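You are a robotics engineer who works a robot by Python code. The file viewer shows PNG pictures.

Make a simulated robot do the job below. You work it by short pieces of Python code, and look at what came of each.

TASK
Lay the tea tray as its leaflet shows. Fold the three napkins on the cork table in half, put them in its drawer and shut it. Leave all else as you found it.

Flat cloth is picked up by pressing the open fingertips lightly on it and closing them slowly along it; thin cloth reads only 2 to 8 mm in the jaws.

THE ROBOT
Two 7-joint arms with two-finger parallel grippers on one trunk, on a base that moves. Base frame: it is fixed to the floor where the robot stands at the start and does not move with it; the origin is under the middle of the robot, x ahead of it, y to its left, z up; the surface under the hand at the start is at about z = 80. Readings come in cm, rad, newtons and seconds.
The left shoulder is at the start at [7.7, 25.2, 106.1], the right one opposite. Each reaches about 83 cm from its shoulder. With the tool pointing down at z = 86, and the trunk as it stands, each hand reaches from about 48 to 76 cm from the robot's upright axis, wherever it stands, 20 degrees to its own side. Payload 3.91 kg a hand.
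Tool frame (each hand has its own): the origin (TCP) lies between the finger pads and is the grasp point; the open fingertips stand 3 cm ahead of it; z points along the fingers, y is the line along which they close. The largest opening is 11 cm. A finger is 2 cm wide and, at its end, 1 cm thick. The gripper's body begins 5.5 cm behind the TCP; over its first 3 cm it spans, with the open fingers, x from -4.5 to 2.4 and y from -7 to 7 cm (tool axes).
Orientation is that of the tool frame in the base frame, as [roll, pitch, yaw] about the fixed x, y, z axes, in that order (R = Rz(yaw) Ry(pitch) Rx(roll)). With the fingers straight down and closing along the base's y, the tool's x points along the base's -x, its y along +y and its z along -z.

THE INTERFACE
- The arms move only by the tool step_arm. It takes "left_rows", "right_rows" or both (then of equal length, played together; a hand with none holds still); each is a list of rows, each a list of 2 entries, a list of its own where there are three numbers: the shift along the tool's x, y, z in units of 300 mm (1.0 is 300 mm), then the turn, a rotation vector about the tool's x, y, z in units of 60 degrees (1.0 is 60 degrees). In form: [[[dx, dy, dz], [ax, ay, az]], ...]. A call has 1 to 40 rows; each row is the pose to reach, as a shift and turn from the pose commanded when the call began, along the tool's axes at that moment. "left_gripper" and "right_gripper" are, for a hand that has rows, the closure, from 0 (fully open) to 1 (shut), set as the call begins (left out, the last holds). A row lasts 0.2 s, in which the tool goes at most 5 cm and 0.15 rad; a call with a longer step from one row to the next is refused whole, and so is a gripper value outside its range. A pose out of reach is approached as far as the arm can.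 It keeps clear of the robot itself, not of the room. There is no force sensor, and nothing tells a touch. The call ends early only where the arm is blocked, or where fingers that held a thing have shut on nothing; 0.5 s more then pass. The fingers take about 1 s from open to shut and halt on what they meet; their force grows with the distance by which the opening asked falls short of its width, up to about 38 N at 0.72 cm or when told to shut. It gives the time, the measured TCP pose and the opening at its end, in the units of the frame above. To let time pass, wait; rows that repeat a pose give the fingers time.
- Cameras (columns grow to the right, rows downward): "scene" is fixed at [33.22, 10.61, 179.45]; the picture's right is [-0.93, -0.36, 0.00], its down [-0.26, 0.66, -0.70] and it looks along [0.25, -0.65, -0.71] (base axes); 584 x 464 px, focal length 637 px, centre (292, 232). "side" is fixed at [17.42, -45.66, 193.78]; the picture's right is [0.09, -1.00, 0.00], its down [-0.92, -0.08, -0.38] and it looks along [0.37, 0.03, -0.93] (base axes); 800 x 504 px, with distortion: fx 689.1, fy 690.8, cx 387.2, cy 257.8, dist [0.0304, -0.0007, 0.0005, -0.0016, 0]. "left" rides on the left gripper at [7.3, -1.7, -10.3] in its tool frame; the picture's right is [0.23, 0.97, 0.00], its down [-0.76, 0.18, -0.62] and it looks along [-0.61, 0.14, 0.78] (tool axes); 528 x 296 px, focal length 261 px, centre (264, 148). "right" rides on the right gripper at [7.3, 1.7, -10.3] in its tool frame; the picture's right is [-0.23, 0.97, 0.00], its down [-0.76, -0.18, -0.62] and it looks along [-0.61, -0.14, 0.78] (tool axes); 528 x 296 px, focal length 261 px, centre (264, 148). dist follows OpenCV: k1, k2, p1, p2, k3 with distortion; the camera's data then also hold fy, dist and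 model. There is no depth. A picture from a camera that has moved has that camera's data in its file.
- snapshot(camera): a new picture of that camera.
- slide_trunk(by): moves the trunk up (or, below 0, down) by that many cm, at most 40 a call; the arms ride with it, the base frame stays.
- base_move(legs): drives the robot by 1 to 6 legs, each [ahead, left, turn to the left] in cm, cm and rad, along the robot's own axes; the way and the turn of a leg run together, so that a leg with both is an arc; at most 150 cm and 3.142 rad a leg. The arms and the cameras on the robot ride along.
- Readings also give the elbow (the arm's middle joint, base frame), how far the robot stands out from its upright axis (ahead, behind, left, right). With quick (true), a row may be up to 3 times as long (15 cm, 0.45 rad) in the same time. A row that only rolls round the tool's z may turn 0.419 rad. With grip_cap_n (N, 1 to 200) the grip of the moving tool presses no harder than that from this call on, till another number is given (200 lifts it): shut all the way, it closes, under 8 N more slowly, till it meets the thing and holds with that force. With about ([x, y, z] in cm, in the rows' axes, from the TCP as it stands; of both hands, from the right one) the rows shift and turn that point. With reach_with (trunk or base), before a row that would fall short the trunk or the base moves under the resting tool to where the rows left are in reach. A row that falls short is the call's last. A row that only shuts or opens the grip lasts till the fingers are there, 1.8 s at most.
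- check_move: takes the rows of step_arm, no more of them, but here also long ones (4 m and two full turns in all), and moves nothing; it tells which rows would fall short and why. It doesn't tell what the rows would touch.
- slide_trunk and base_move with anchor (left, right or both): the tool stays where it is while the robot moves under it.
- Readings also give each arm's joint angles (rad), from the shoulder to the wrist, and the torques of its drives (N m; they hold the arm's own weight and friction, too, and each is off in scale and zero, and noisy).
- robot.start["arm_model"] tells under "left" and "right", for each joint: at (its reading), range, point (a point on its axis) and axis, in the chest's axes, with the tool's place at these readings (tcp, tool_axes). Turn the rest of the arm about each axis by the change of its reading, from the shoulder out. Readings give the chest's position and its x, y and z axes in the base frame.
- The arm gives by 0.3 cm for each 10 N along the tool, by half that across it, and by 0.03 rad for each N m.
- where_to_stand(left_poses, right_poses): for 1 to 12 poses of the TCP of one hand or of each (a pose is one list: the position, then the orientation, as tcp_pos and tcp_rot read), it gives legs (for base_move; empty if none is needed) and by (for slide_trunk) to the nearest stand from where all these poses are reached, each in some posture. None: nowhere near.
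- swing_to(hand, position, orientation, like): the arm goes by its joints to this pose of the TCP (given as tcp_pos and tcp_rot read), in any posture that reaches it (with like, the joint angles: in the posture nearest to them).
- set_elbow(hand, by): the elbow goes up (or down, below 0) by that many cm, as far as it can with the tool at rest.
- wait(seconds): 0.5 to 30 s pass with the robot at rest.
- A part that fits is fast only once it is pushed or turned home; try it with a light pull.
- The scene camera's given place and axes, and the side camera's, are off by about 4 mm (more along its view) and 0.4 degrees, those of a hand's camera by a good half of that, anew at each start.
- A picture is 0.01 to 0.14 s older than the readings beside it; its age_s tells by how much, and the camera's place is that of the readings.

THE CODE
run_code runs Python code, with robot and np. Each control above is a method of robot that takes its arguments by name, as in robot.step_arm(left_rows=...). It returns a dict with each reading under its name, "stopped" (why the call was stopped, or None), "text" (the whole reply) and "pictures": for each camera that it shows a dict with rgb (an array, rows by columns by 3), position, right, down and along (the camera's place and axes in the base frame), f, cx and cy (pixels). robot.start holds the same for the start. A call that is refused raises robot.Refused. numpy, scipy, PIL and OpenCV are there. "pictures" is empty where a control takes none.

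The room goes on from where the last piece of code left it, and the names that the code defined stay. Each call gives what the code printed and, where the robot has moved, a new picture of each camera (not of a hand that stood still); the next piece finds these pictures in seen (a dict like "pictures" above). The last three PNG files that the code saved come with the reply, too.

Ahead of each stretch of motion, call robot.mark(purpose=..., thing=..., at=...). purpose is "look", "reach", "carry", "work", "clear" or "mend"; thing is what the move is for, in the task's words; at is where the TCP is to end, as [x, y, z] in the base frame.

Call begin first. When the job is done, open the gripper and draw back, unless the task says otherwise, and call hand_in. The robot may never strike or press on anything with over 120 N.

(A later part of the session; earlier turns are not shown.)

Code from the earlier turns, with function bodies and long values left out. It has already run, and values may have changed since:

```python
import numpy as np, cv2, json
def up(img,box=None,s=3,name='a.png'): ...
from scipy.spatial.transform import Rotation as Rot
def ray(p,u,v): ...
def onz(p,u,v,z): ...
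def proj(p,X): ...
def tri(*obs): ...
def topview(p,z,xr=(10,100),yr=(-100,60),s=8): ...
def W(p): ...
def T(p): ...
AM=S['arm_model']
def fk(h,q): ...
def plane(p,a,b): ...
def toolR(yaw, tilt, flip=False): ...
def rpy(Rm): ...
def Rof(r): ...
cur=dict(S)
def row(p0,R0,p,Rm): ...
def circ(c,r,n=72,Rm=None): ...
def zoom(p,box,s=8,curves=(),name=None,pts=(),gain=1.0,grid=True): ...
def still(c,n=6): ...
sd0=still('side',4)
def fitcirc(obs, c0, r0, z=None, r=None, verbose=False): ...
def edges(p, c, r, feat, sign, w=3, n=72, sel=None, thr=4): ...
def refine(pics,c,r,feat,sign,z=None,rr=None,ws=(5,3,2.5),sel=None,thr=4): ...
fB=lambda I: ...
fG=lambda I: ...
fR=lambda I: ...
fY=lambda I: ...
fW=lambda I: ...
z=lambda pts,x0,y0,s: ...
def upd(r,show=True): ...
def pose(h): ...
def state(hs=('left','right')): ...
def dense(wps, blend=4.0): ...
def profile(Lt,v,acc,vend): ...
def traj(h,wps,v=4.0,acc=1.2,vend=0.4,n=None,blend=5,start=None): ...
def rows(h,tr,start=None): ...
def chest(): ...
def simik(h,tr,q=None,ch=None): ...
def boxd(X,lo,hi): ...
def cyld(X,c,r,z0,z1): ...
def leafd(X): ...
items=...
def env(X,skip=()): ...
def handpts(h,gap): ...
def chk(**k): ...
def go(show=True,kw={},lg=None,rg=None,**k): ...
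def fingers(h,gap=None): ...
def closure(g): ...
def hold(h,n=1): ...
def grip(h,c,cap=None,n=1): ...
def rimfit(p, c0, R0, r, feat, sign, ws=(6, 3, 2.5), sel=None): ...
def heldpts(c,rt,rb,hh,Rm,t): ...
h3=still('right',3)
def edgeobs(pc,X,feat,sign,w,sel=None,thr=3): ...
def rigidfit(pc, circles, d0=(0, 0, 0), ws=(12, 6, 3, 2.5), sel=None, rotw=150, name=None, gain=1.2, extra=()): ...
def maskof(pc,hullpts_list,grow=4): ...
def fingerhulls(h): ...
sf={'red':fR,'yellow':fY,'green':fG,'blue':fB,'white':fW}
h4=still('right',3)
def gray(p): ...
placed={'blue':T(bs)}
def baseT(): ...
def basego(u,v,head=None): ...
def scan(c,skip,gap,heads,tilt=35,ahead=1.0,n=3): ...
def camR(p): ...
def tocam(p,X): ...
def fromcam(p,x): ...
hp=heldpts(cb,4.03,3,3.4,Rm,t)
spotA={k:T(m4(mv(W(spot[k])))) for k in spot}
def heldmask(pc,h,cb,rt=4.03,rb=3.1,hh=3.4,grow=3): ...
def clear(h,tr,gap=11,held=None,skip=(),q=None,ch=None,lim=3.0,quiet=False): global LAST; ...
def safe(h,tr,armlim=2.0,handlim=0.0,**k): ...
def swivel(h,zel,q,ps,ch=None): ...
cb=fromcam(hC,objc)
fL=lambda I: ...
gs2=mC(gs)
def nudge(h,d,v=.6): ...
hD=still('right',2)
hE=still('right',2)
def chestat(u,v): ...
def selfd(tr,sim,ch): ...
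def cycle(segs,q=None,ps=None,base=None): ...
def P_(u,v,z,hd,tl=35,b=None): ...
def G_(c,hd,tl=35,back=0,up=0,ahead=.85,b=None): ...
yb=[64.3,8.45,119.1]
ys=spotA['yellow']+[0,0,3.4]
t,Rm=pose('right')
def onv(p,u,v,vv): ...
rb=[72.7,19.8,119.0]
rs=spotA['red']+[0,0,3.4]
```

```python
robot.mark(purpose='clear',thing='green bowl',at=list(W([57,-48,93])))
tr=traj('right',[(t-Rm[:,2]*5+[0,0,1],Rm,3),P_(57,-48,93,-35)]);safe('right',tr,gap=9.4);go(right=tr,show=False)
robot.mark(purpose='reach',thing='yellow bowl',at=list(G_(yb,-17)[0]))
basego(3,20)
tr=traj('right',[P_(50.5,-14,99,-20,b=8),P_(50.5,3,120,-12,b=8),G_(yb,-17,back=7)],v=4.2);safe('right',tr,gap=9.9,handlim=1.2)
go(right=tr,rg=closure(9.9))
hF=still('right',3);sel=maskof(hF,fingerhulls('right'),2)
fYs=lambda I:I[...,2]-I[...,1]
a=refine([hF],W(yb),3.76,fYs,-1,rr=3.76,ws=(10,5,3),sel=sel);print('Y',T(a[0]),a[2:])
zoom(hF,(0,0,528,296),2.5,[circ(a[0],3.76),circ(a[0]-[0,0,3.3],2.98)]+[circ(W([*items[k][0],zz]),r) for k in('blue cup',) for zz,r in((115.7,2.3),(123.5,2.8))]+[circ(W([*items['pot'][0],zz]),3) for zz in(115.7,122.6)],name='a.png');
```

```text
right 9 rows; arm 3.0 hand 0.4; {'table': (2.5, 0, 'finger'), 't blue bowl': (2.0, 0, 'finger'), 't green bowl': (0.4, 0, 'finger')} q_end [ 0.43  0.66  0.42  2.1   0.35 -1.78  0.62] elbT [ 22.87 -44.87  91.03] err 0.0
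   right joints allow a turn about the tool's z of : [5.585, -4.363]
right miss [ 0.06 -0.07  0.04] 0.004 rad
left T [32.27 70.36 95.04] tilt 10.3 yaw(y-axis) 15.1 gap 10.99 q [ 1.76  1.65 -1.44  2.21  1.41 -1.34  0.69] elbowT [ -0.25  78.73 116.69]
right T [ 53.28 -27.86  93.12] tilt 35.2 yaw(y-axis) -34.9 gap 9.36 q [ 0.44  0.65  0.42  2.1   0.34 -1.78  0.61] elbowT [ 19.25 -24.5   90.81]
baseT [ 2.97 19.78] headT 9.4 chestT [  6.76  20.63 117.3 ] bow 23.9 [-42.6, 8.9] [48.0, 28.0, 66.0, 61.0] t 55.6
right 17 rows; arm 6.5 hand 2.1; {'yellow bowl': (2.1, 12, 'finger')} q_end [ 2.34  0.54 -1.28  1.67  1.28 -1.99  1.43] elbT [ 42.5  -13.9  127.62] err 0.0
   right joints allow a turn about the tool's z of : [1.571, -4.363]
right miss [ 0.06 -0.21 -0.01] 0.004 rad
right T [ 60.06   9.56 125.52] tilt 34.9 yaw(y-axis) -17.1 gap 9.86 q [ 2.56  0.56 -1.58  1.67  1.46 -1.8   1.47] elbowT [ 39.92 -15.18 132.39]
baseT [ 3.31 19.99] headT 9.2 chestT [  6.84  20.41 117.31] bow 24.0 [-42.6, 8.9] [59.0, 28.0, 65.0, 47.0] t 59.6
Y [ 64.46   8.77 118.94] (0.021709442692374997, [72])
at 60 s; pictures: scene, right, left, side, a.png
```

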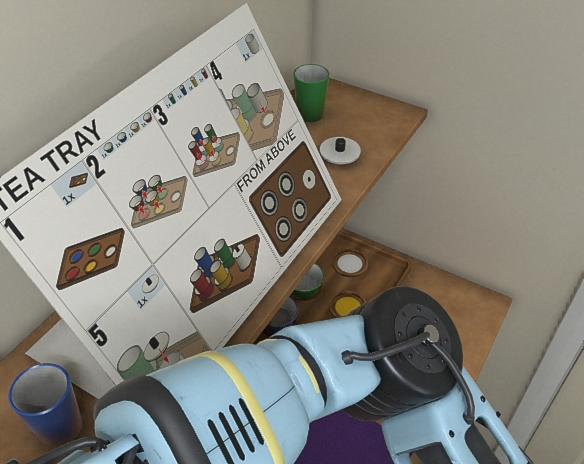

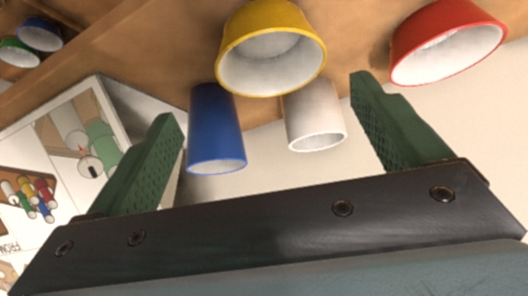

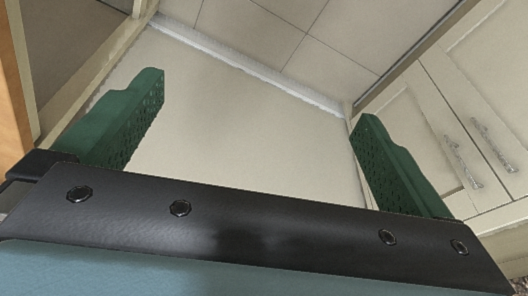

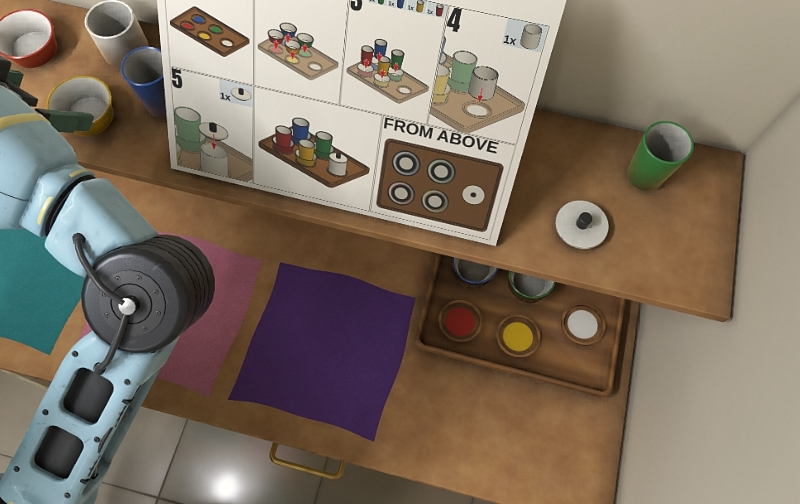

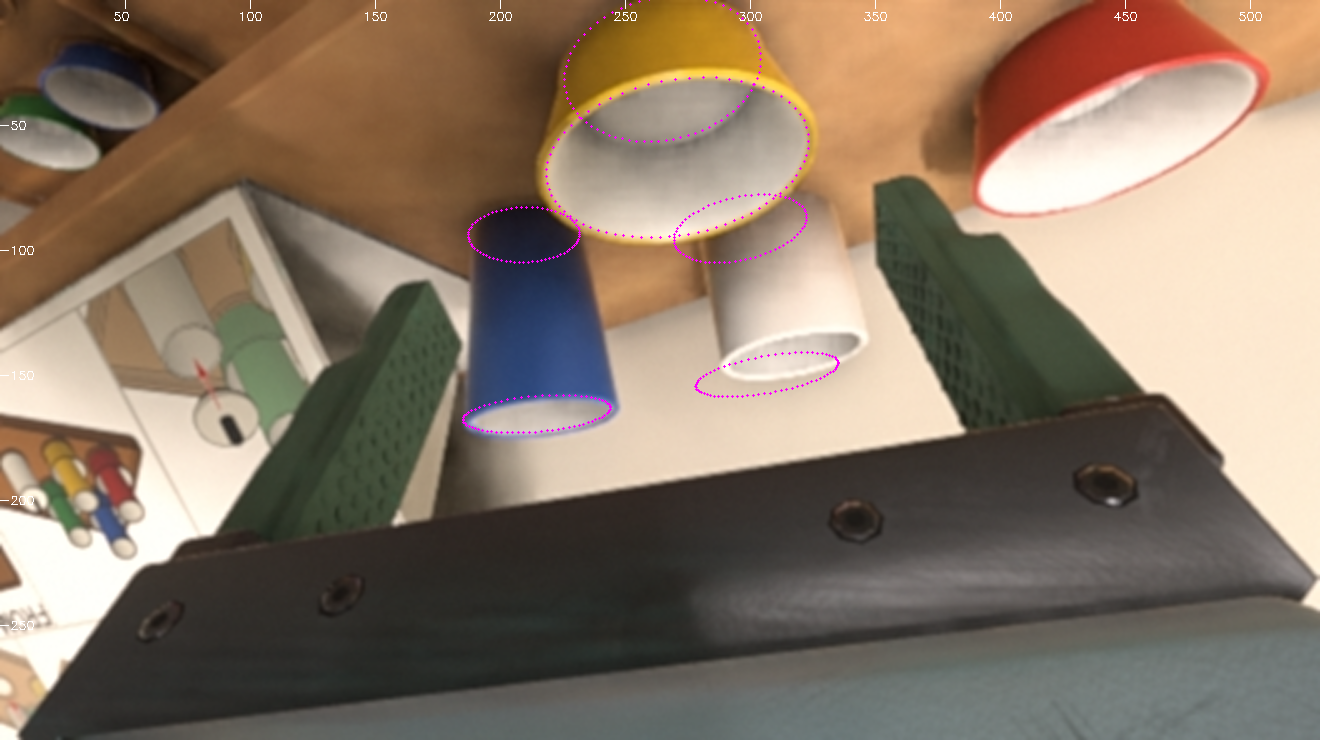

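```python
def simik(h,tr,q=None,ch=None,K=0.5,MG=.25):
    q=np.array(cur[h+'_joint angles'] if q is None else q,float);cp,cR=ch or chest();rg=np.array(AM[h]['range']);out=[]
    for p,Rm in tr:
        pc=cR.T@(p-cp);Rc=cR.T@Rm
        for it in range(25):
            t,Rt,pts,ax=fk(h,q);e=np.concatenate([pc-t,30*Rot.from_matrix(Rc@Rt.T).as_rotvec()])
            if np.linalg.norm(e)<.02 and it>3: break
            J=np.vstack([np.cross(ax,t-pts).T,30*ax.T]);mg=np.minimum(q-rg[:,0],rg[:,1]-q)
            dq=J.T@np.linalg.solve(J@J.T+1*np.eye(6),e)
            if it<4:
                n=np.linalg.svd(J)[2][-1];push=-np.sign(q-rg.mean(1))*np.clip(MG-mg,0,None);dq=dq+K*n*(n@push)
            dq*=min(1,.2/max(np.abs(dq).max(),1e-9));q=np.clip(q+dq,rg[:,0],rg[:,1])
        out.append((q.copy(),cp+cR@pts[3],np.linalg.norm(e)))
    return out
for K,MG in[(.5,.25),(1,.25),(.5,.3),(.25,.35),(1,.2)]:
    s=simik('right',tr+[tr[-1]]*2,[0.44,0.65,0.42,2.1,0.34,-1.78,0.61],K=K,MG=MG);print(K,MG,s[-1][0],T(s[-1][1]))
print('real',cur['right_joint angles'])
pp=tri((hF,317.5,142),(sd0,109,19));print('pot',T(pp[0]),pp[1])
a2=refine([hF],W([69.2,0,123.4]),2.55,fB,1,rr=2.55,ws=(4,3));print('blue cup',T(a2[0]),a2[2:])
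a2=refine([hF],W([72.7,20,119]),3.76,fR,1,rr=3.76,ws=(8,4,3));print('red bowl',T(a2[0]),a2[2:]);rb=T(a2[0])
Rg=toolR(-17,35);c0=a[0];g=c0-Rg@np.array([0.1,-.2,1.1])
items['yellow bowl']=(T(c0)[:2],4.03,115.6,119.1)
tr=traj('right',[(g-Rg[:,2]*3.5,Rg),(g,Rg)],v=2.2);safe('right',tr,gap=9.9,handlim=.3)
go(right=tr);grip('right',1.0,cap=15)
hG=still('right',3);t,Rm=pose('right')
a=rimfit(hG,c0,None,3.76,fYs,-1);print(a,T(a[0]),'cam',tocam(hG,a[0]))
zoom(hG,(170,0,360,160),6,[circ(a[0],3.76),circ(a[0]-[0,0,3.3],2.95)],name='a.png',gain=1.2);
```

```text
0.5 0.25 [ 2.58  0.56 -1.62  1.67  1.48 -1.77  1.48] [ 39.52 -15.11 133.11]
1 0.25 [ 2.6   0.56 -1.63  1.67  1.49 -1.76  1.48] [ 39.37 -15.12 133.35]
0.5 0.3 [ 2.64  0.55 -1.69  1.67  1.52 -1.72  1.48] [ 38.77 -15.14 134.26]
0.25 0.35 [ 2.62  0.56 -1.67  1.67  1.51 -1.74  1.48] [ 39.03 -15.14 133.87]
1 0.2 [ 2.54  0.56 -1.56  1.67  1.45 -1.81  1.47] [ 40.12 -15.03 132.15]
real [2.555, 0.564, -1.578, 1.665, 1.457, -1.798, 1.473]
pot [ 76.2    8.31 121.71] [0.11, 0.11]
blue cup [ 69.22  -0.18 123.57] (0.03678562225996257, [72])
red bowl [ 72.5   20.38 118.74] (0.029756063213728146, [72])
right 5 rows; arm 5.7 hand 0.7; {'shelf': (0.8, 4, 'finger'), 'blue cup': (2.5, 4, 'finger'), 'yellow bowl': (0.7, 2, 'finger')} q_end [ 2.46  0.58 -1.65  1.64  1.37 -1.67  1.46] elbT [ 41.21 -15.39 129.76] err 0.0
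   right joints allow a turn about the tool's z of : [1.571, -4.363]
right miss [ 0.04  0.04 -0.02] 0.007 rad
right T [ 64.03   9.16 119.88] tilt 35.3 yaw(y-axis) -17.0 gap 9.86 q [ 2.44  0.58 -1.62  1.65  1.34 -1.69  1.46] elbowT [ 41.49 -15.42 129.21]
baseT [ 3.31 19.99] headT 9.2 chestT [  6.84  20.41 117.31] bow 24.0 [-42.6, 8.9] [63.0, 28.0, 65.0, 48.0] t 61.2
gap 7.8 None
(array([ 65.  ,  -1.83, 118.96]), array([-0.56,  0.38]), 0.2253271955978566, 72) [ 64.43   8.81 118.96] cam [-0.23 -1.27 13.61]
at 63 s; pictures: scene, right, side, a.png
```

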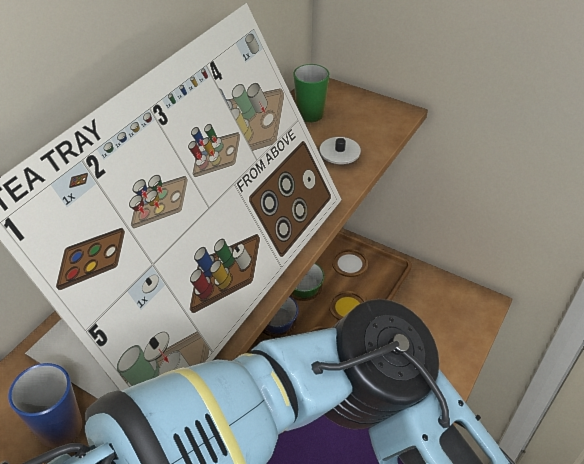

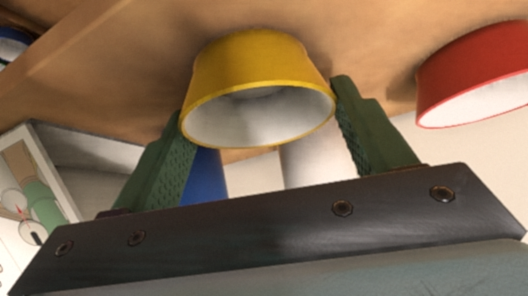

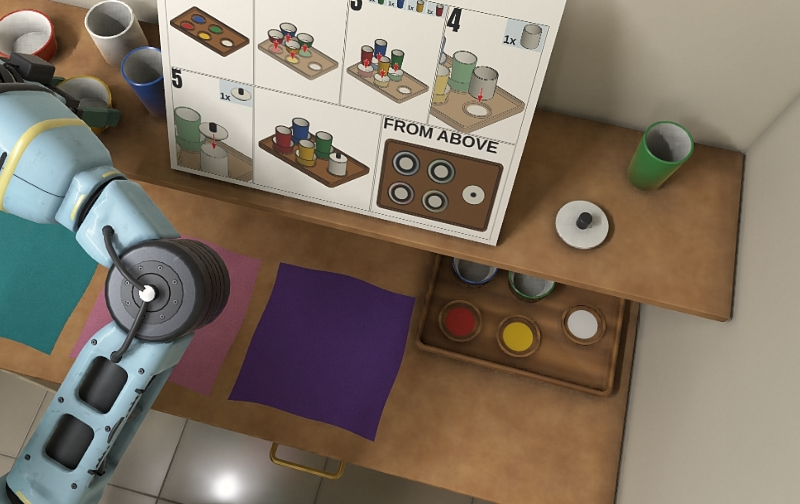

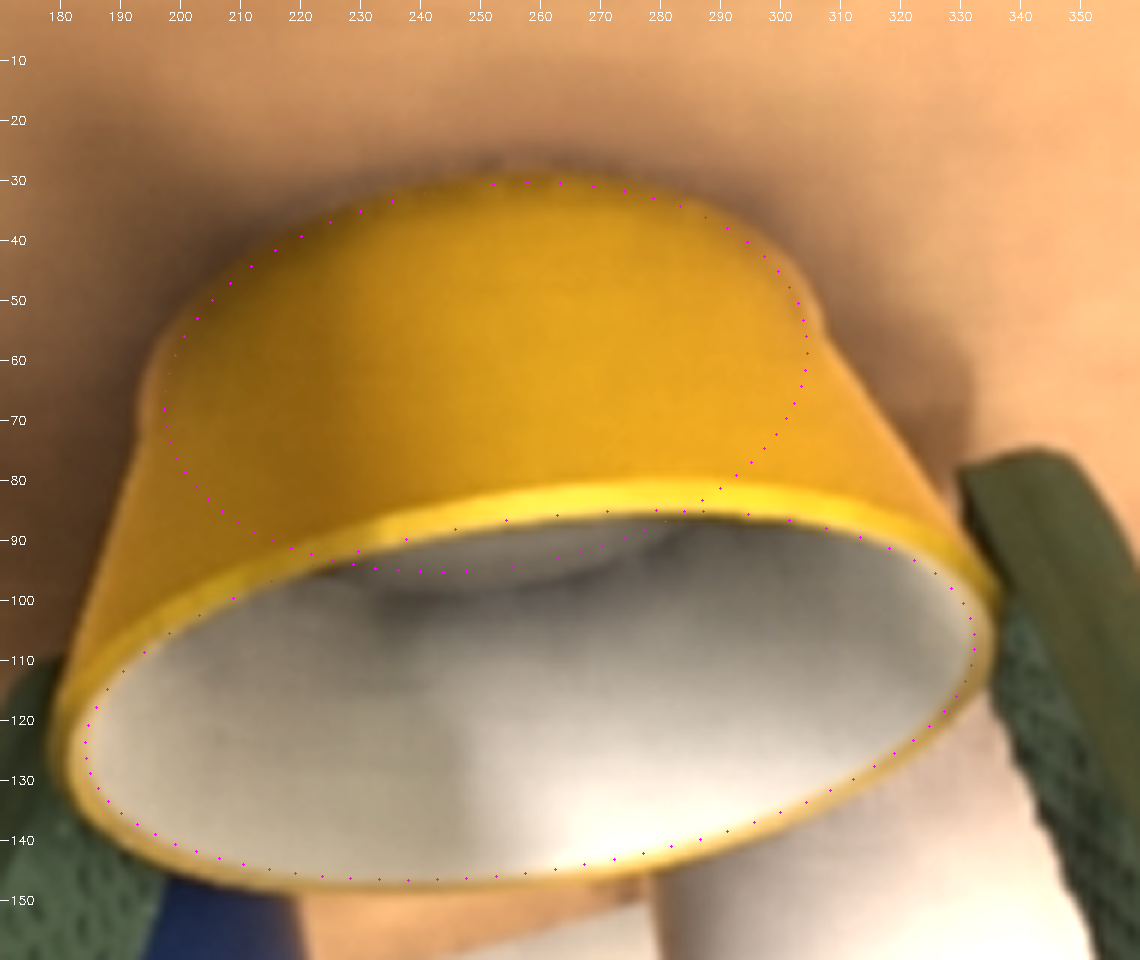

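```python
simik.__defaults__=(None,None,0.7,.215)
objc=np.array([-.23,-1.24,13.46]);cb=fromcam(hG,objc);offg=Rm.T@(cb-t);hp=heldpts(cb,4.03,3,3.4,Rm,t);del items['yellow bowl']
items['pot']=([76.1,8.3],3.0,115.6,121.9);items['red bowl']=(rb[:2],4.03,115.6,119.1)
Rp=toolR(-20,35);g=W(spotA['yellow']+[0,0,3.42])-Rp@offg
tr=traj('right',[(t+[0,0,2.6],Rg,2),P_(51,5,122.5,-12,b=4),P_(50.5,-10,103,-12,b=10),P_(53,-40,92,-20,b=10),(g+W([-.7,.7,5]),Rp,3.5),(g+[0,0,1.4],Rp)],v=4)
sim=clear('right',tr,gap=8,held=hp,lim=6);chk(right=tr);print(selfd(tr,sim,chest()))
for (p,_),s in list(zip(tr,sim))[::3]: print(T(p),s[0],T(s[1]))
```

```text
right 26 rows; arm 6.3 hand 0.6; {'table': (2.1, 25, 'held'), 'shelf': (0.6, 0, 'held'), 'leaflet': (4.5, 6, 'held'), 'trayrim': (1.8, 24, 'held'), 'blue cup': (2.9, 0, 'finger'), 'red bowl': (4.5, 0, 'finger'), 'pot': (4.9, 0, 'held'), 't blue bowl': (4.6, 25, 'finger'), 't green bowl': (2.3, 25, 'held')} q_end [ 1.85  1.35 -2.09  0.74  2.31 -0.54 -0.38] elbT [ 27.07 -34.2  113.67] err 0.0
check: every row is in reach
1.8899847983252336
[ 63.99   9.14 120.97] [ 2.45  0.57 -1.61  1.63  1.36 -1.7   1.44] [ 41.33 -15.21 129.67]
[ 55.63   6.48 122.49] [ 2.53  0.73 -1.55  1.94  1.47 -1.8   1.54] [ 38.5  -20.12 130.47]
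[ 50.83  -0.06 115.93] [ 2.49  1.01 -1.58  2.29  1.43 -1.74  1.58] [ 34.42 -27.64 126.14]
[ 50.67  -7.7  106.72] [ 2.33  1.33 -1.71  2.43  1.16 -1.57  1.46] [ 27.98 -33.71 119.76]
[ 51.15 -17.69 100.23] [ 2.22  1.64 -1.82  2.36  0.98 -1.32  1.21] [ 18.89 -37.01 115.93]
[ 52.07 -28.9   96.07] [ 2.17  1.81 -1.88  2.13  0.98 -1.08  0.93] [ 13.32 -37.54 114.69]
[ 53.67 -40.15  92.35] [ 2.14  1.8  -1.94  1.76  1.13 -0.83  0.65] [ 13.3  -37.54 114.66]
[ 57.62 -50.87  90.3 ] [ 2.12  1.6  -2.05  1.2   1.61 -0.64  0.14] [ 19.9  -36.78 115.34]
[ 59.74 -55.09  86.86] [ 1.9   1.38 -2.1   0.78  2.24 -0.54 -0.33] [ 26.45 -34.53 114.17]
at 63 s; pictures: scene, side
```

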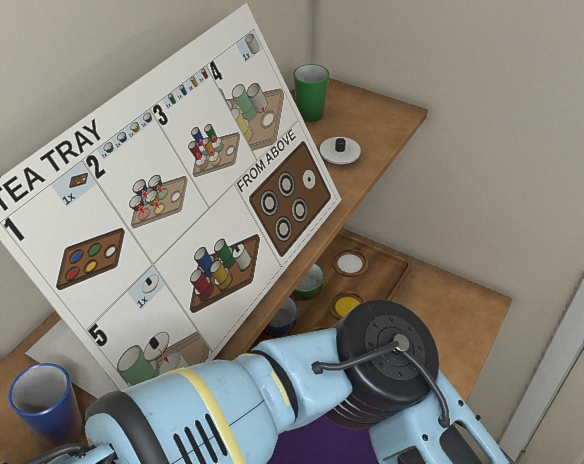

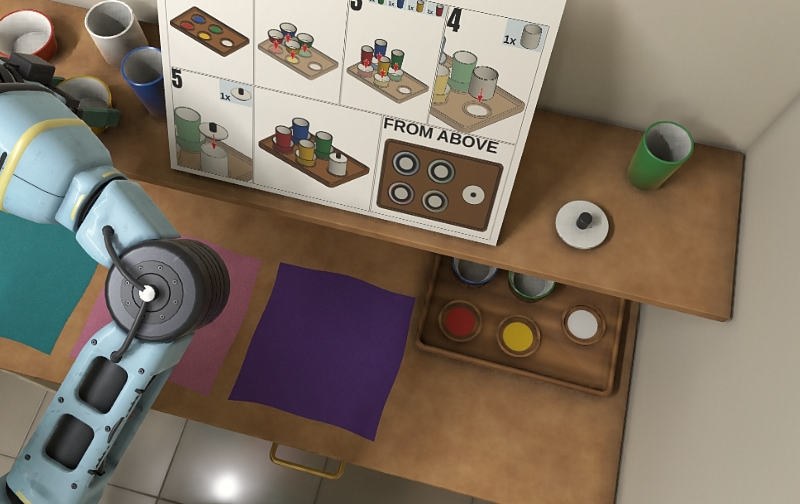

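```python
Rp=toolR(-24,35);g=W(spotA['yellow']+[0,0,3.42])-Rp@offg
tr=traj('right',[(t+[0,0,2.6],Rg,2),P_(51,3.5,122.5,-8,b=4),P_(50.5,-10,103,-10,b=10),P_(53,-40,92,-22,b=10),(g+W([-.7,.7,5]),Rp,3.5),(g+[0,0,1.4],Rp)],v=4)
safe('right',tr,gap=8,held=hp,handlim=.3,armlim=3)
robot.mark(purpose='carry',thing='yellow bowl',at=list(g))
go(right=tr)
def look_spot(key,others,ws=(10,5,3,2.5),rt=4.03,rb_=3.1,hh=3.4,extra=[]):
    pc=still('right',3);cb=fromcam(pc,objc)
    cs=[(W(spotA[k]),2.5,sf[k],-1) for k in [key]+others]+extra
    m=rigidfit(pc,cs,sel=heldmask(pc,'right',cb,rt,rb_,hh),ws=ws,rotw=300,name='a.png');s=m(W(spotA[key]));print('thing-spot',T(cb-s),'spot',T(s))
    zoom(pc,(170,0,360,160),6,[circ(cb,3.76),circ(cb-[0,0,3.3],2.95),circ(s+[0,0,.48],3.25),circ(s+[0,0,.48],3.75)],name='b.png',gain=1.5)
    return pc,cb,s,m
hH,cb,s_,mH=look_spot('yellow',['white'])
```

```text
right 26 rows; arm 6.3 hand 0.6; {'table': (2.1, 25, 'held'), 'shelf': (0.6, 0, 'held'), 'trayrim': (1.8, 24, 'held'), 'blue cup': (2.9, 0, 'finger'), 't green bowl': (2.3, 25, 'held')} q_end [ 1.85  1.36 -2.06  0.78  2.15 -0.52 -0.19] elbT [ 26.81 -34.34 113.79] err 0.0
   right joints allow a turn about the tool's z of : [3.316, -2.793]
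right miss [ 0.09  0.14 -0.13] 0.004 rad
right T [ 59.99 -55.07  85.99] tilt 34.8 yaw(y-axis) -24.0 gap 7.8 q [ 1.82  1.36 -2.03  0.78  2.13 -0.52 -0.18] elbowT [ 26.88 -34.26 113.6 ]
baseT [ 3.31 19.99] headT 9.2 chestT [  6.84  20.4  117.31] bow 23.9 [-42.6, 8.9] [49.0, 28.0, 65.0, 89.0] t 68.5
fit shiftT [-0.18  0.1   0.01] rot deg [-0.  0.  0.] med px 0.02 [27, 0]
thing-spot [0.26 0.01 4.67] spot [ 60.01 -55.43  80.48]
at 68 s; pictures: scene, right, side, a.png, b.png
```

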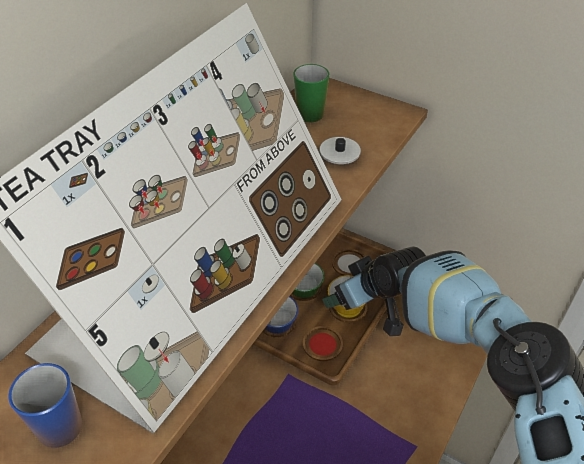

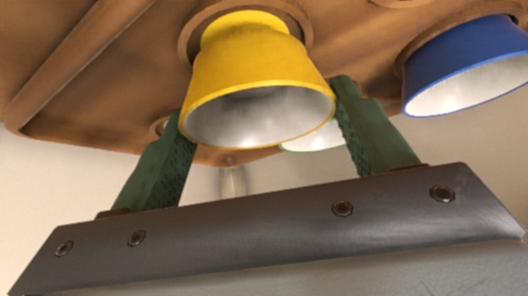

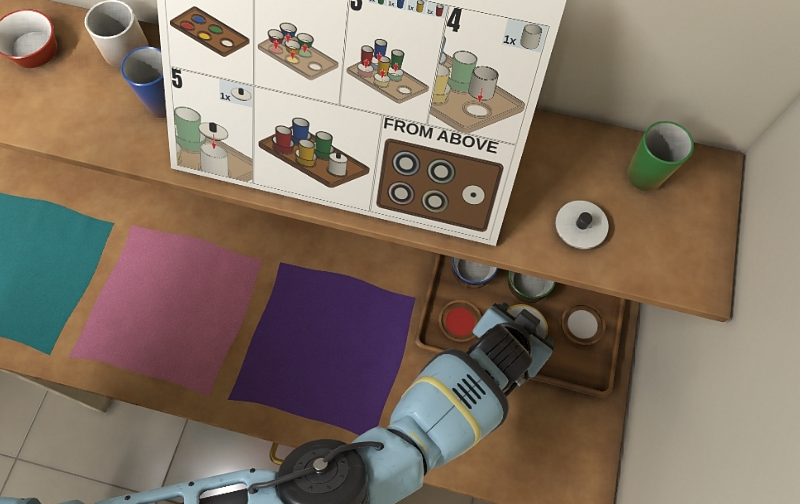

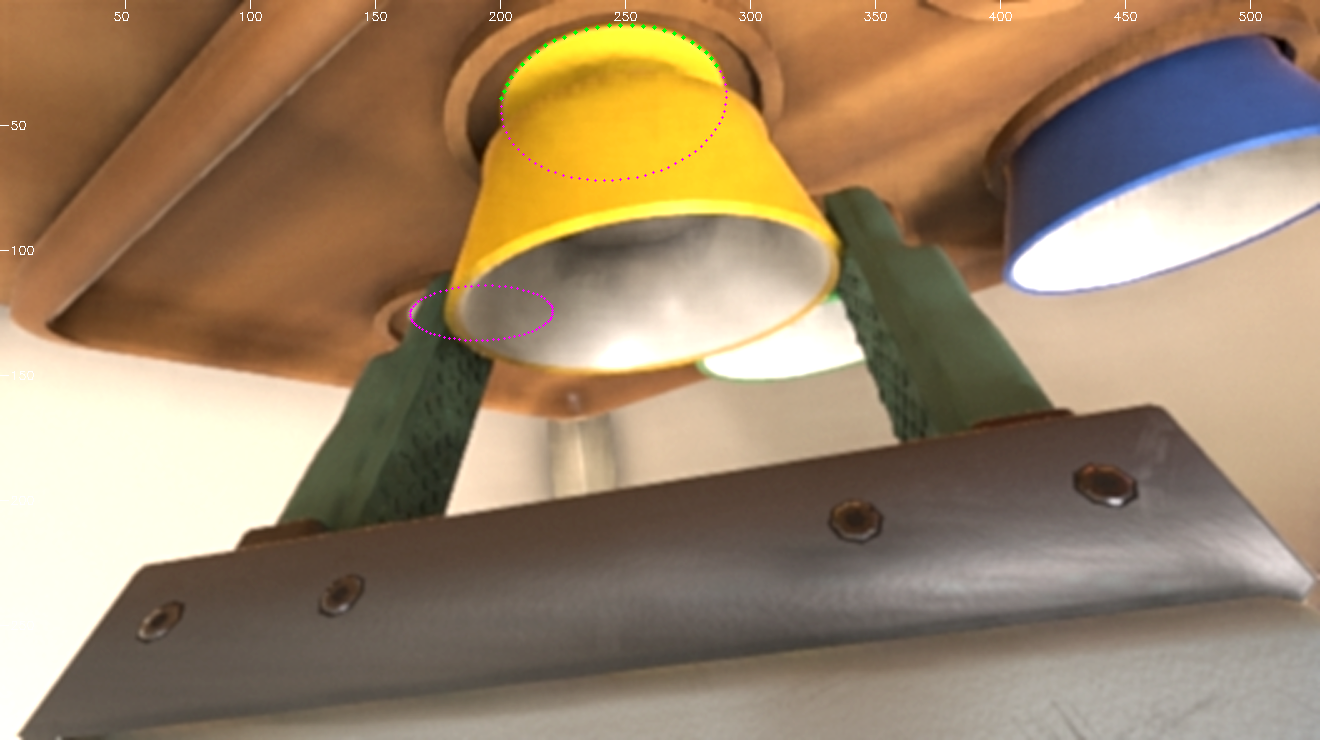

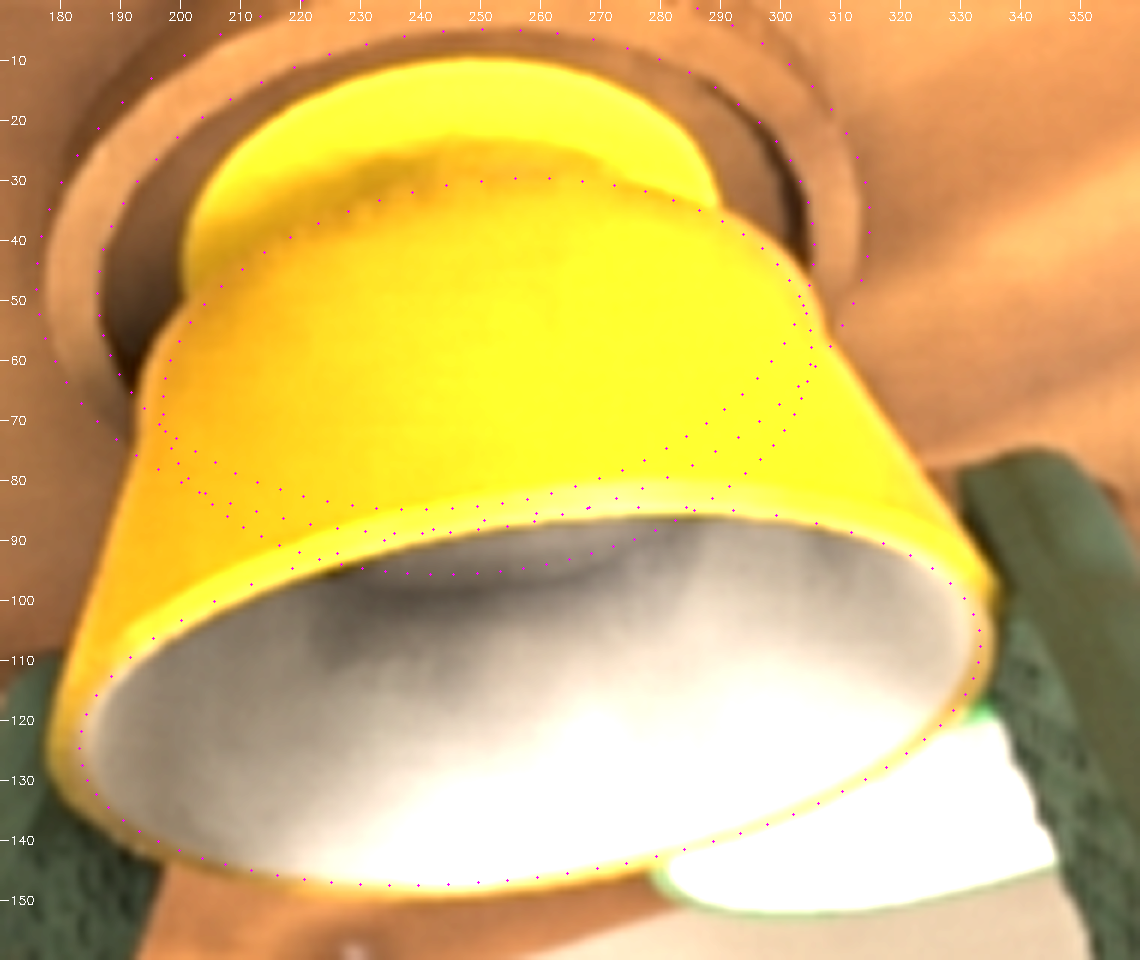

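```python
hH,cb,s2,mH=look_spot('yellow',[],extra=[(W(spotA['blue']+[0,0,3.46]),3.76,fW,-1)])
def setdown(h,cb,tgt,above=.7):
    t,Rm=pose(h);d=tgt-cb;lat=np.array([d[0],d[1],0])
    wps=[(t+d+[0,0,min(above,-d[2]*.7)],Rm,.3),(t+d,Rm)] if np.linalg.norm(lat)>.12 else [(t+d,Rm)]
    tr=traj(h,wps,v=.55,vend=.25);return go(**{h:tr},show=False)
s3=(s_+s2)/2
if np.linalg.norm(s_-s2)<.25:
    setdown('right',cb,s3+[0,0,3.40])
    hD=still('right',2);zoom(hD,(150,0,380,160),5,name='b.png',gain=1.1)
    print(T(fromcam(hD,objc)-s3))
```

```text
fit shiftT [ 0.06  0.16 -0.01] rot deg [-0.07  0.6  -0.56] med px 0.20 [28, 55]
thing-spot [0.2  0.07 4.78] spot [ 60.07 -55.49  80.37]
   right joints allow a turn about the tool's z of : [3.316, -2.793]
right miss [-0.07 -0.05 -0.01] 0.001 rad
[-0.08 -0.05  3.37]
at 69 s; pictures: scene, right, side, a.png, b.png
```

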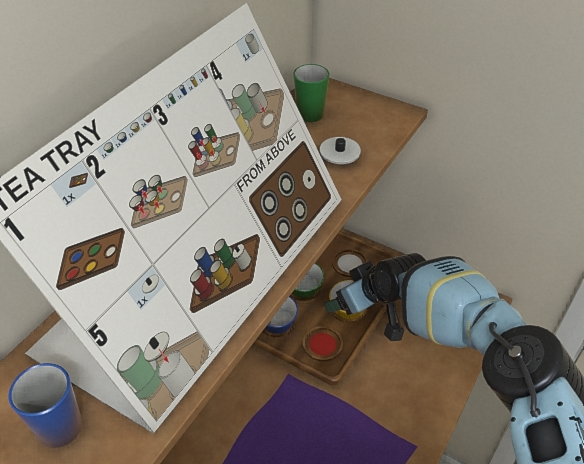

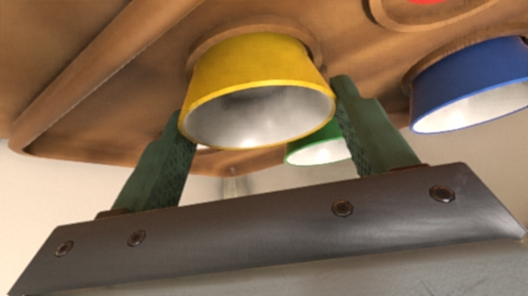

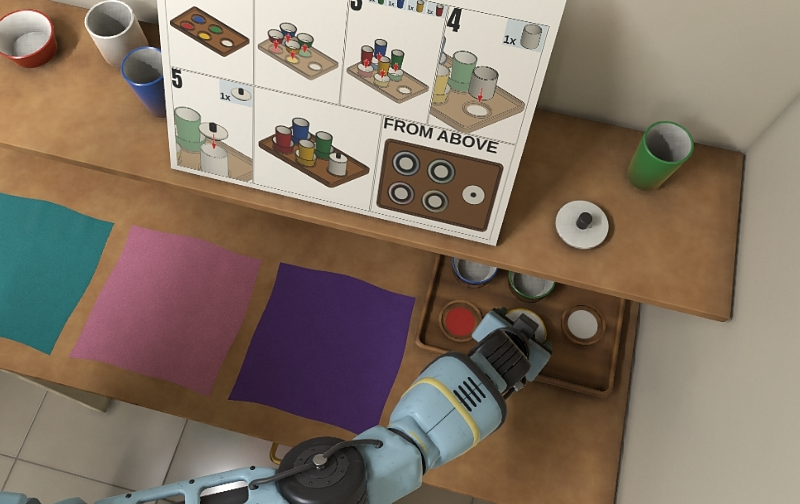

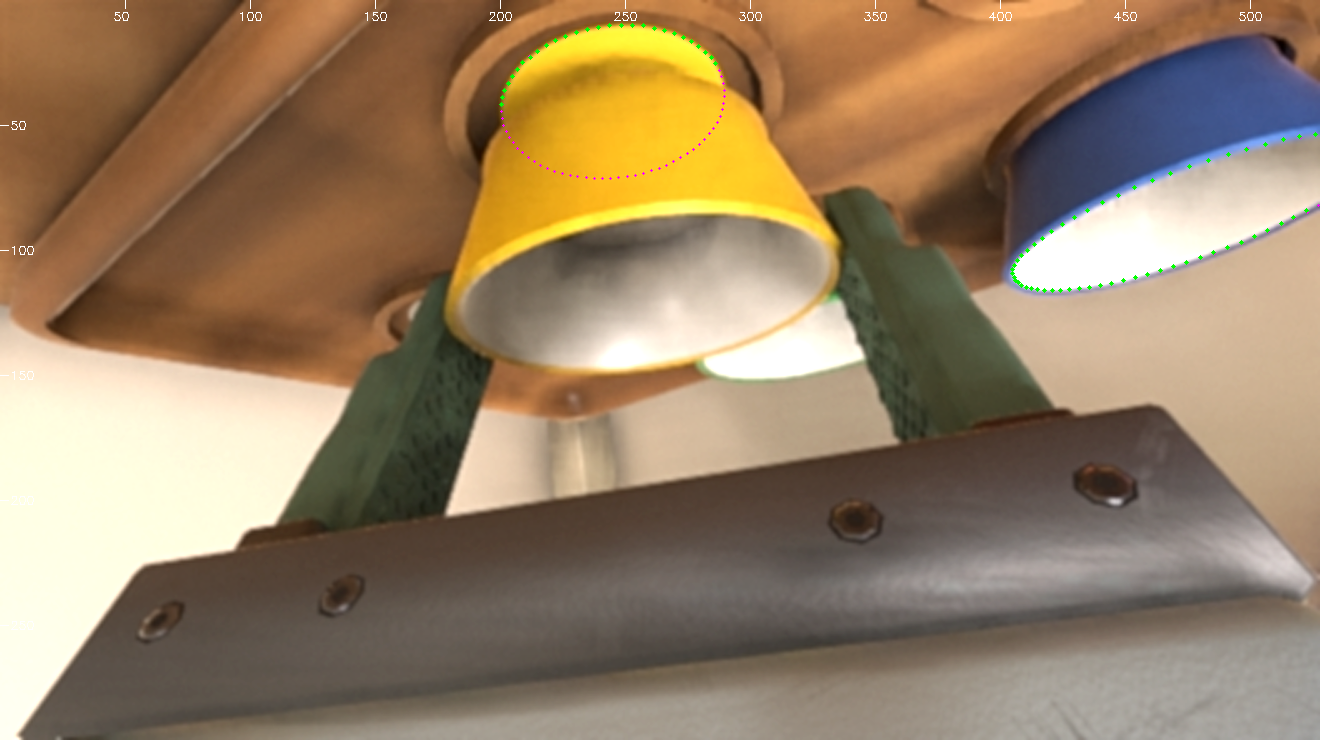

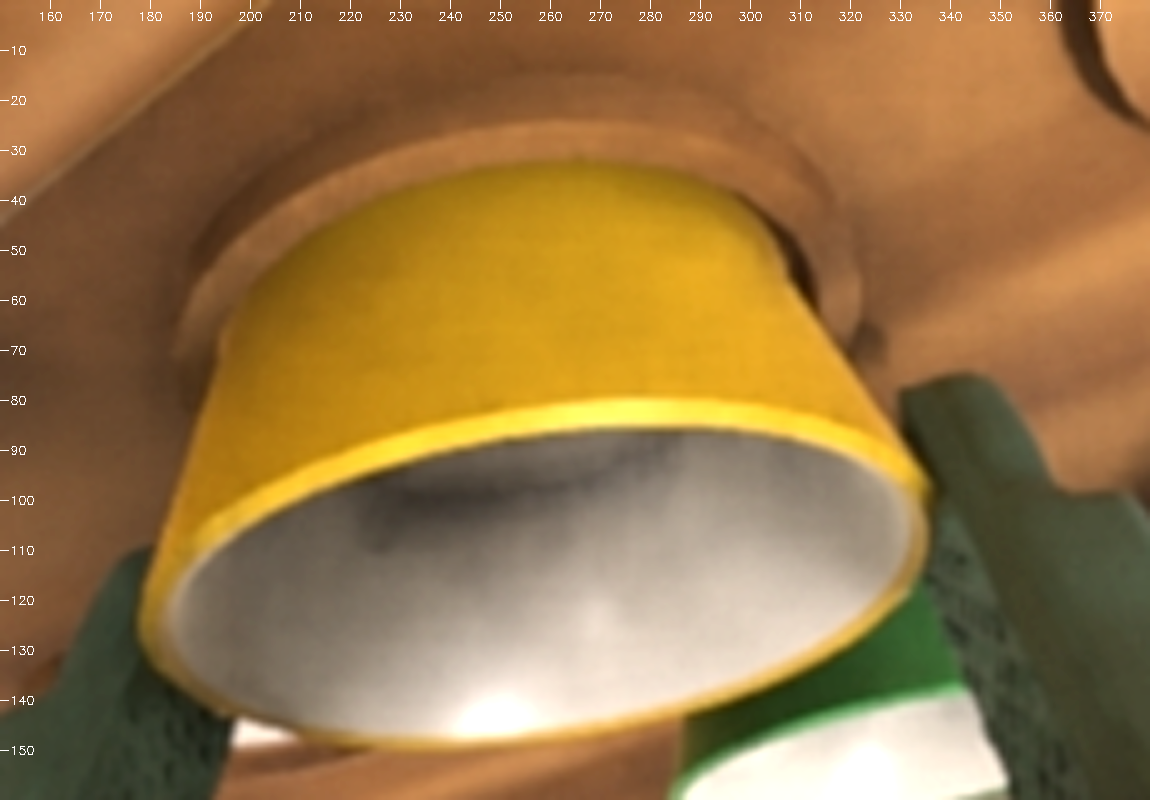

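```python
robot.mark(purpose='clear',thing='yellow bowl',at=list(W([56,-53,91])))
grip('right',closure(9.4))
hE=still('right',2);print('shift on release',cv2.phaseCorrelate(gray(hD)[70:160,205:315],gray(hE)[70:160,205:315])[0])
placed['yellow']=T(s3);items['t yellow bowl']=(T(s3)[:2],4.03,80.4,84.0)
t,Rm=pose('right')
tr=traj('right',[(t-Rm[:,2]*5+[0,0,.5],Rm,3),P_(51,-24,97,-5,b=10),P_(50.5,0,120,8,b=8),P_(57,11,126.5,10,b=8),G_(rb,10,back=7)],v=4.3)
sim=clear('right',tr,gap=9.4,lim=5);chk(right=tr);print(selfd(tr,sim,chest()))
safe('right',tr,gap=9.4,handlim=.3,armlim=3,quiet=True)
robot.mark(purpose='reach',thing='red bowl',at=list(G_(rb,10)[0]))
go(right=tr)
hF=still('right',3);sel=maskof(hF,fingerhulls('right'),2)
a=refine([hF],W(rb),3.76,fR,1,rr=3.76,ws=(10,5,3),sel=sel);print('R',T(a[0]),a[2:])
zoom(hF,(0,0,528,296),2.5,[circ(a[0],3.76),circ(a[0]-[0,0,3.3],2.98)]+[circ(W([*items['pot'][0],zz]),3) for zz in(115.5,121.6)],name='a.png')
zoom(still('side',3),(400,240,650,410),5,name='b.png',gain=1.3);
```

```text
gap 9.41 None
shift on release (-0.09334202554317983, -0.18515360103463507)
right 27 rows; arm 6.4 hand 0.5; {'table': (2.7, 0, 'finger'), 'shelf': (3.8, 17, 'finger'), 'leaflet': (4.8, 16, 'finger'), 'trayrim': (2.2, 0, 'finger'), 'red bowl': (3.6, 26, 'finger'), 'pot': (4.8, 26, 'finger'), 't blue bowl': (4.3, 0, 'finger'), 't green bowl': (3.7, 0, 'finger'), 't yellow bowl': (0.5, 0, 'finger')} q_end [ 2.43  0.34 -1.52  1.26  1.43 -1.51  0.91] elbT [ 42.81  -7.54 130.52] err 0.0
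check: every row is in reach
4.427780062147852
   right joints allow a turn about the tool's z of : [2.094, -3.84]
right miss [-0.11 -0.11  0.12] 0.006 rad
right T [ 67.96  19.49 125.29] tilt 35.3 yaw(y-axis) 9.9 gap 9.41 q [ 2.45  0.34 -1.54  1.27  1.44 -1.5   0.92] elbowT [ 42.64  -7.73 130.89]
baseT [ 3.31 19.98] headT 9.2 chestT [  6.84  20.4  117.27] bow 24.0 [-42.6, 8.9] [66.0, 28.0, 65.0, 41.0] t 76.0
R [ 72.45  20.24 118.91] (0.019708928569912455, [72])
at 76 s; pictures: scene, right, side, a.png, b.png
```

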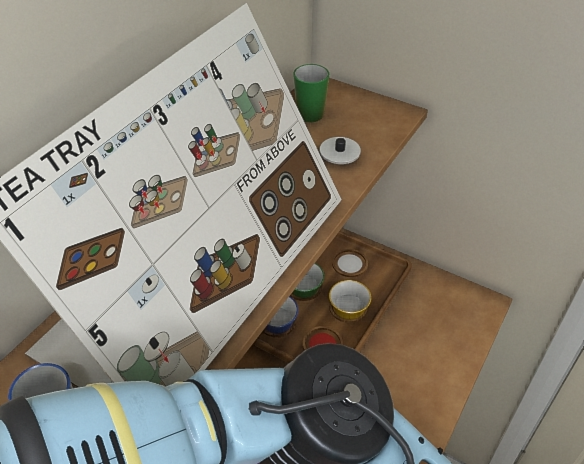

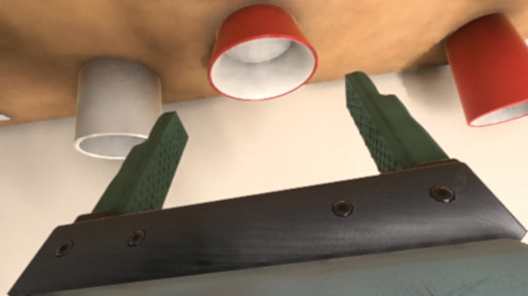

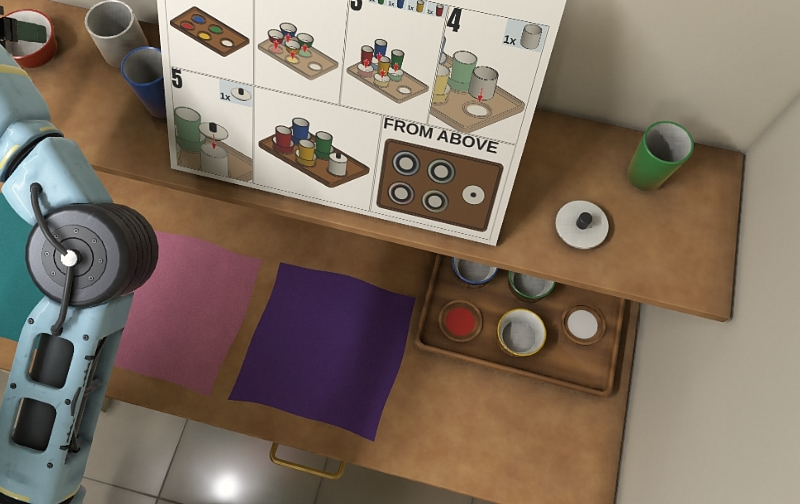

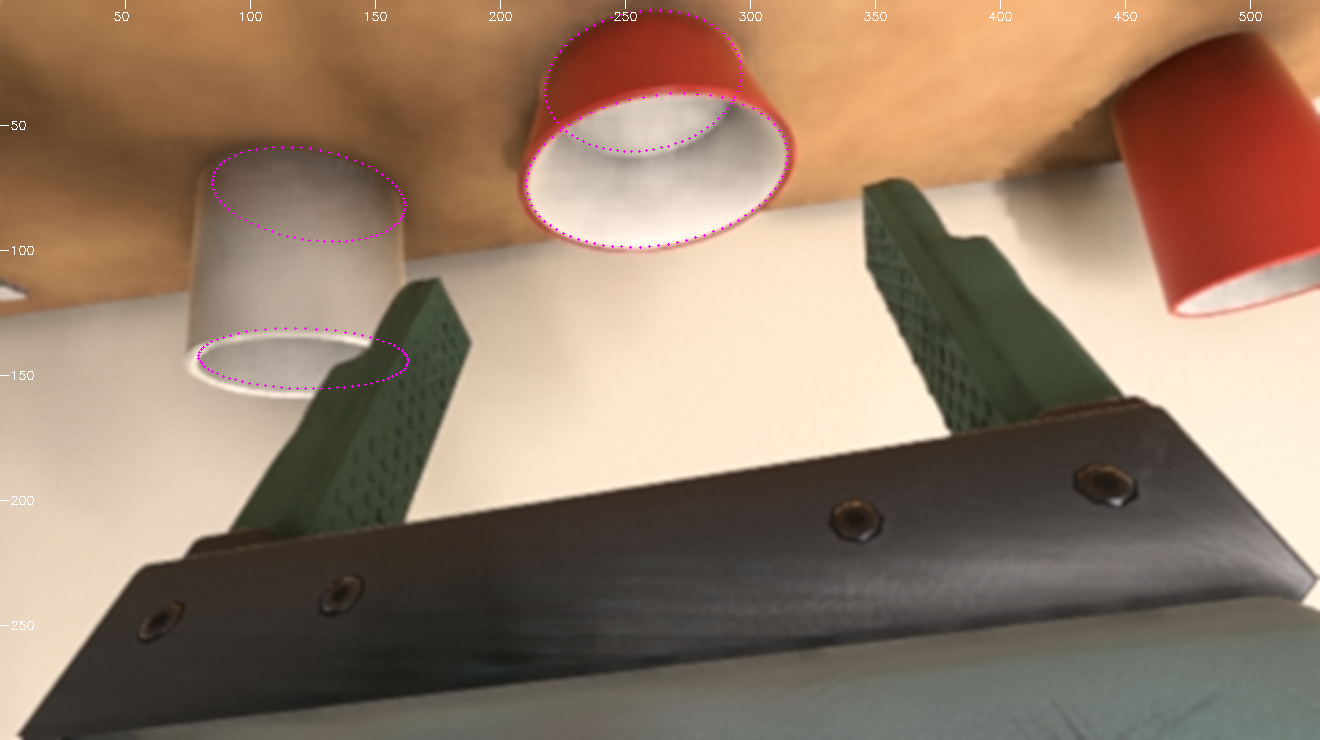

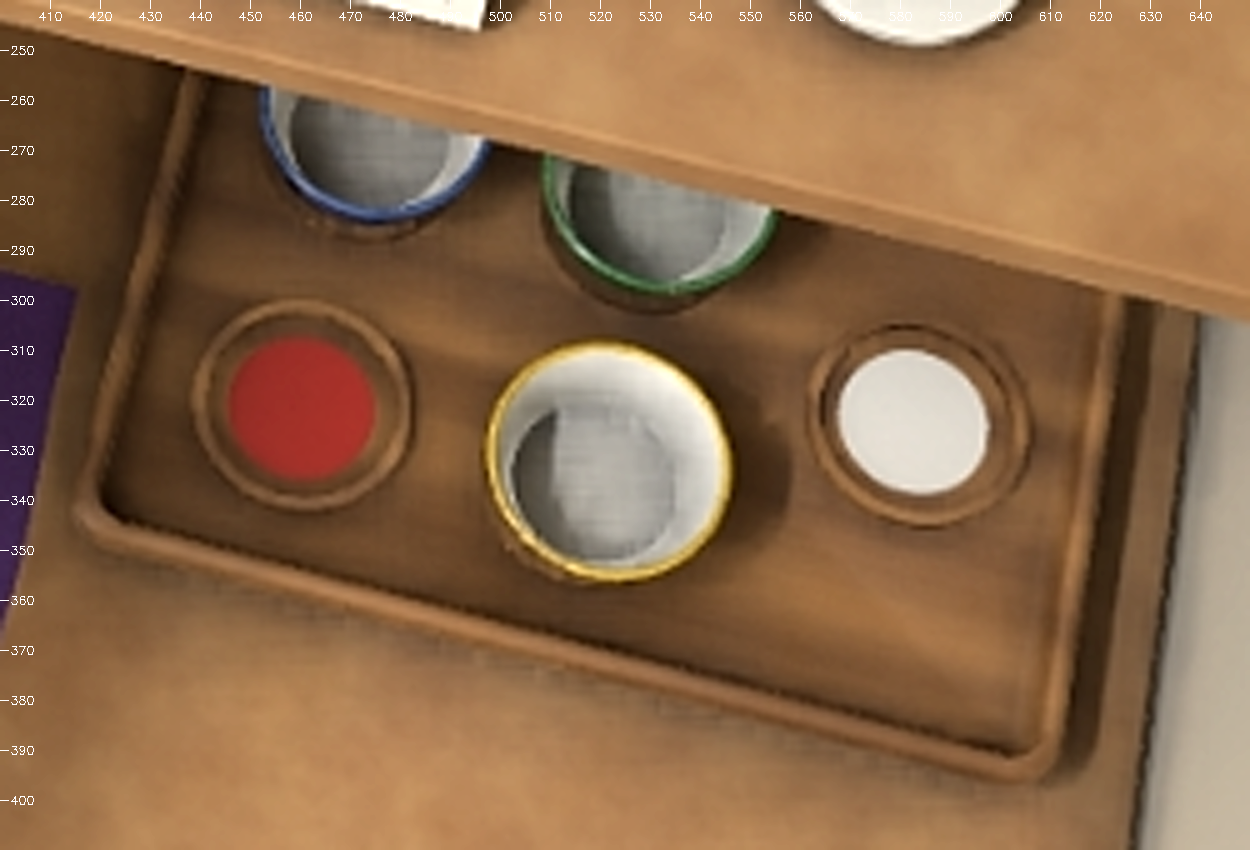

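```python
Rg=toolR(10,35);c0=a[0];g=c0-Rg@np.array([0.05,-.2,1.5])
items['red bowl']=(T(c0)[:2],4.03,115.6,119.1);items['pot']=([76.0,8.2],3.15,115.5,121.9);hPot=hF
tr=traj('right',[(g-Rg[:,2]*3.5,Rg),(g,Rg)],v=2.2);safe('right',tr,gap=9.9,handlim=.3)
go(right=tr,rg=closure(9.9));grip('right',1.0,cap=15)
hG=still('right',3);t,Rm=pose('right')
for f,s in((fR,1),(fW,-1)):
    a=rimfit(hG,c0,None,3.76,f,s);print(a,T(a[0]),'cam',tocam(hG,a[0]))
zoom(hG,(170,0,360,160),6,[circ(a[0],3.76),circ(a[0],4.03),circ(a[0]-[0,0,3.3],2.95)],name='a.png',gain=1.2);
```

```text
right 5 rows; arm 6.0 hand 0.7; {'shelf': (1.0, 4, 'finger'), 'red bowl': (0.7, 2, 'finger')} q_end [ 2.36  0.3  -1.58  1.18  1.39 -1.4   0.88] elbT [ 43.91  -6.25 128.14] err 0.0
   right joints allow a turn about the tool's z of : [2.094, -3.84]
right miss [-0.08  0.09 -0.06] 0.008 rad
right T [ 71.52  20.38 120.11] tilt 34.9 yaw(y-axis) 10.4 gap 9.89 q [ 2.37  0.3  -1.6   1.18  1.41 -1.39  0.87] elbowT [ 43.93  -6.22 128.3 ]
baseT [ 3.31 19.99] headT 9.2 chestT [  6.86  20.39 117.25] bow 24.0 [-42.6, 8.9] [70.0, 28.0, 65.0, 39.0] t 77.5
gap 7.85 None
(array([ 74.74,   8.29, 118.93]), array([-0.71,  0.09]), 0.15768656513783674, 72) [ 72.38  20.39 118.93] cam [-0.2  -1.43 13.98]
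(array([ 74.72,   8.29, 118.93]), array([-0.71, -0.08]), 0.13729202251611847, 71) [ 72.36  20.39 118.93] cam [-0.2  -1.43 13.96]
at 80 s; pictures: scene, right, side, a.png
```

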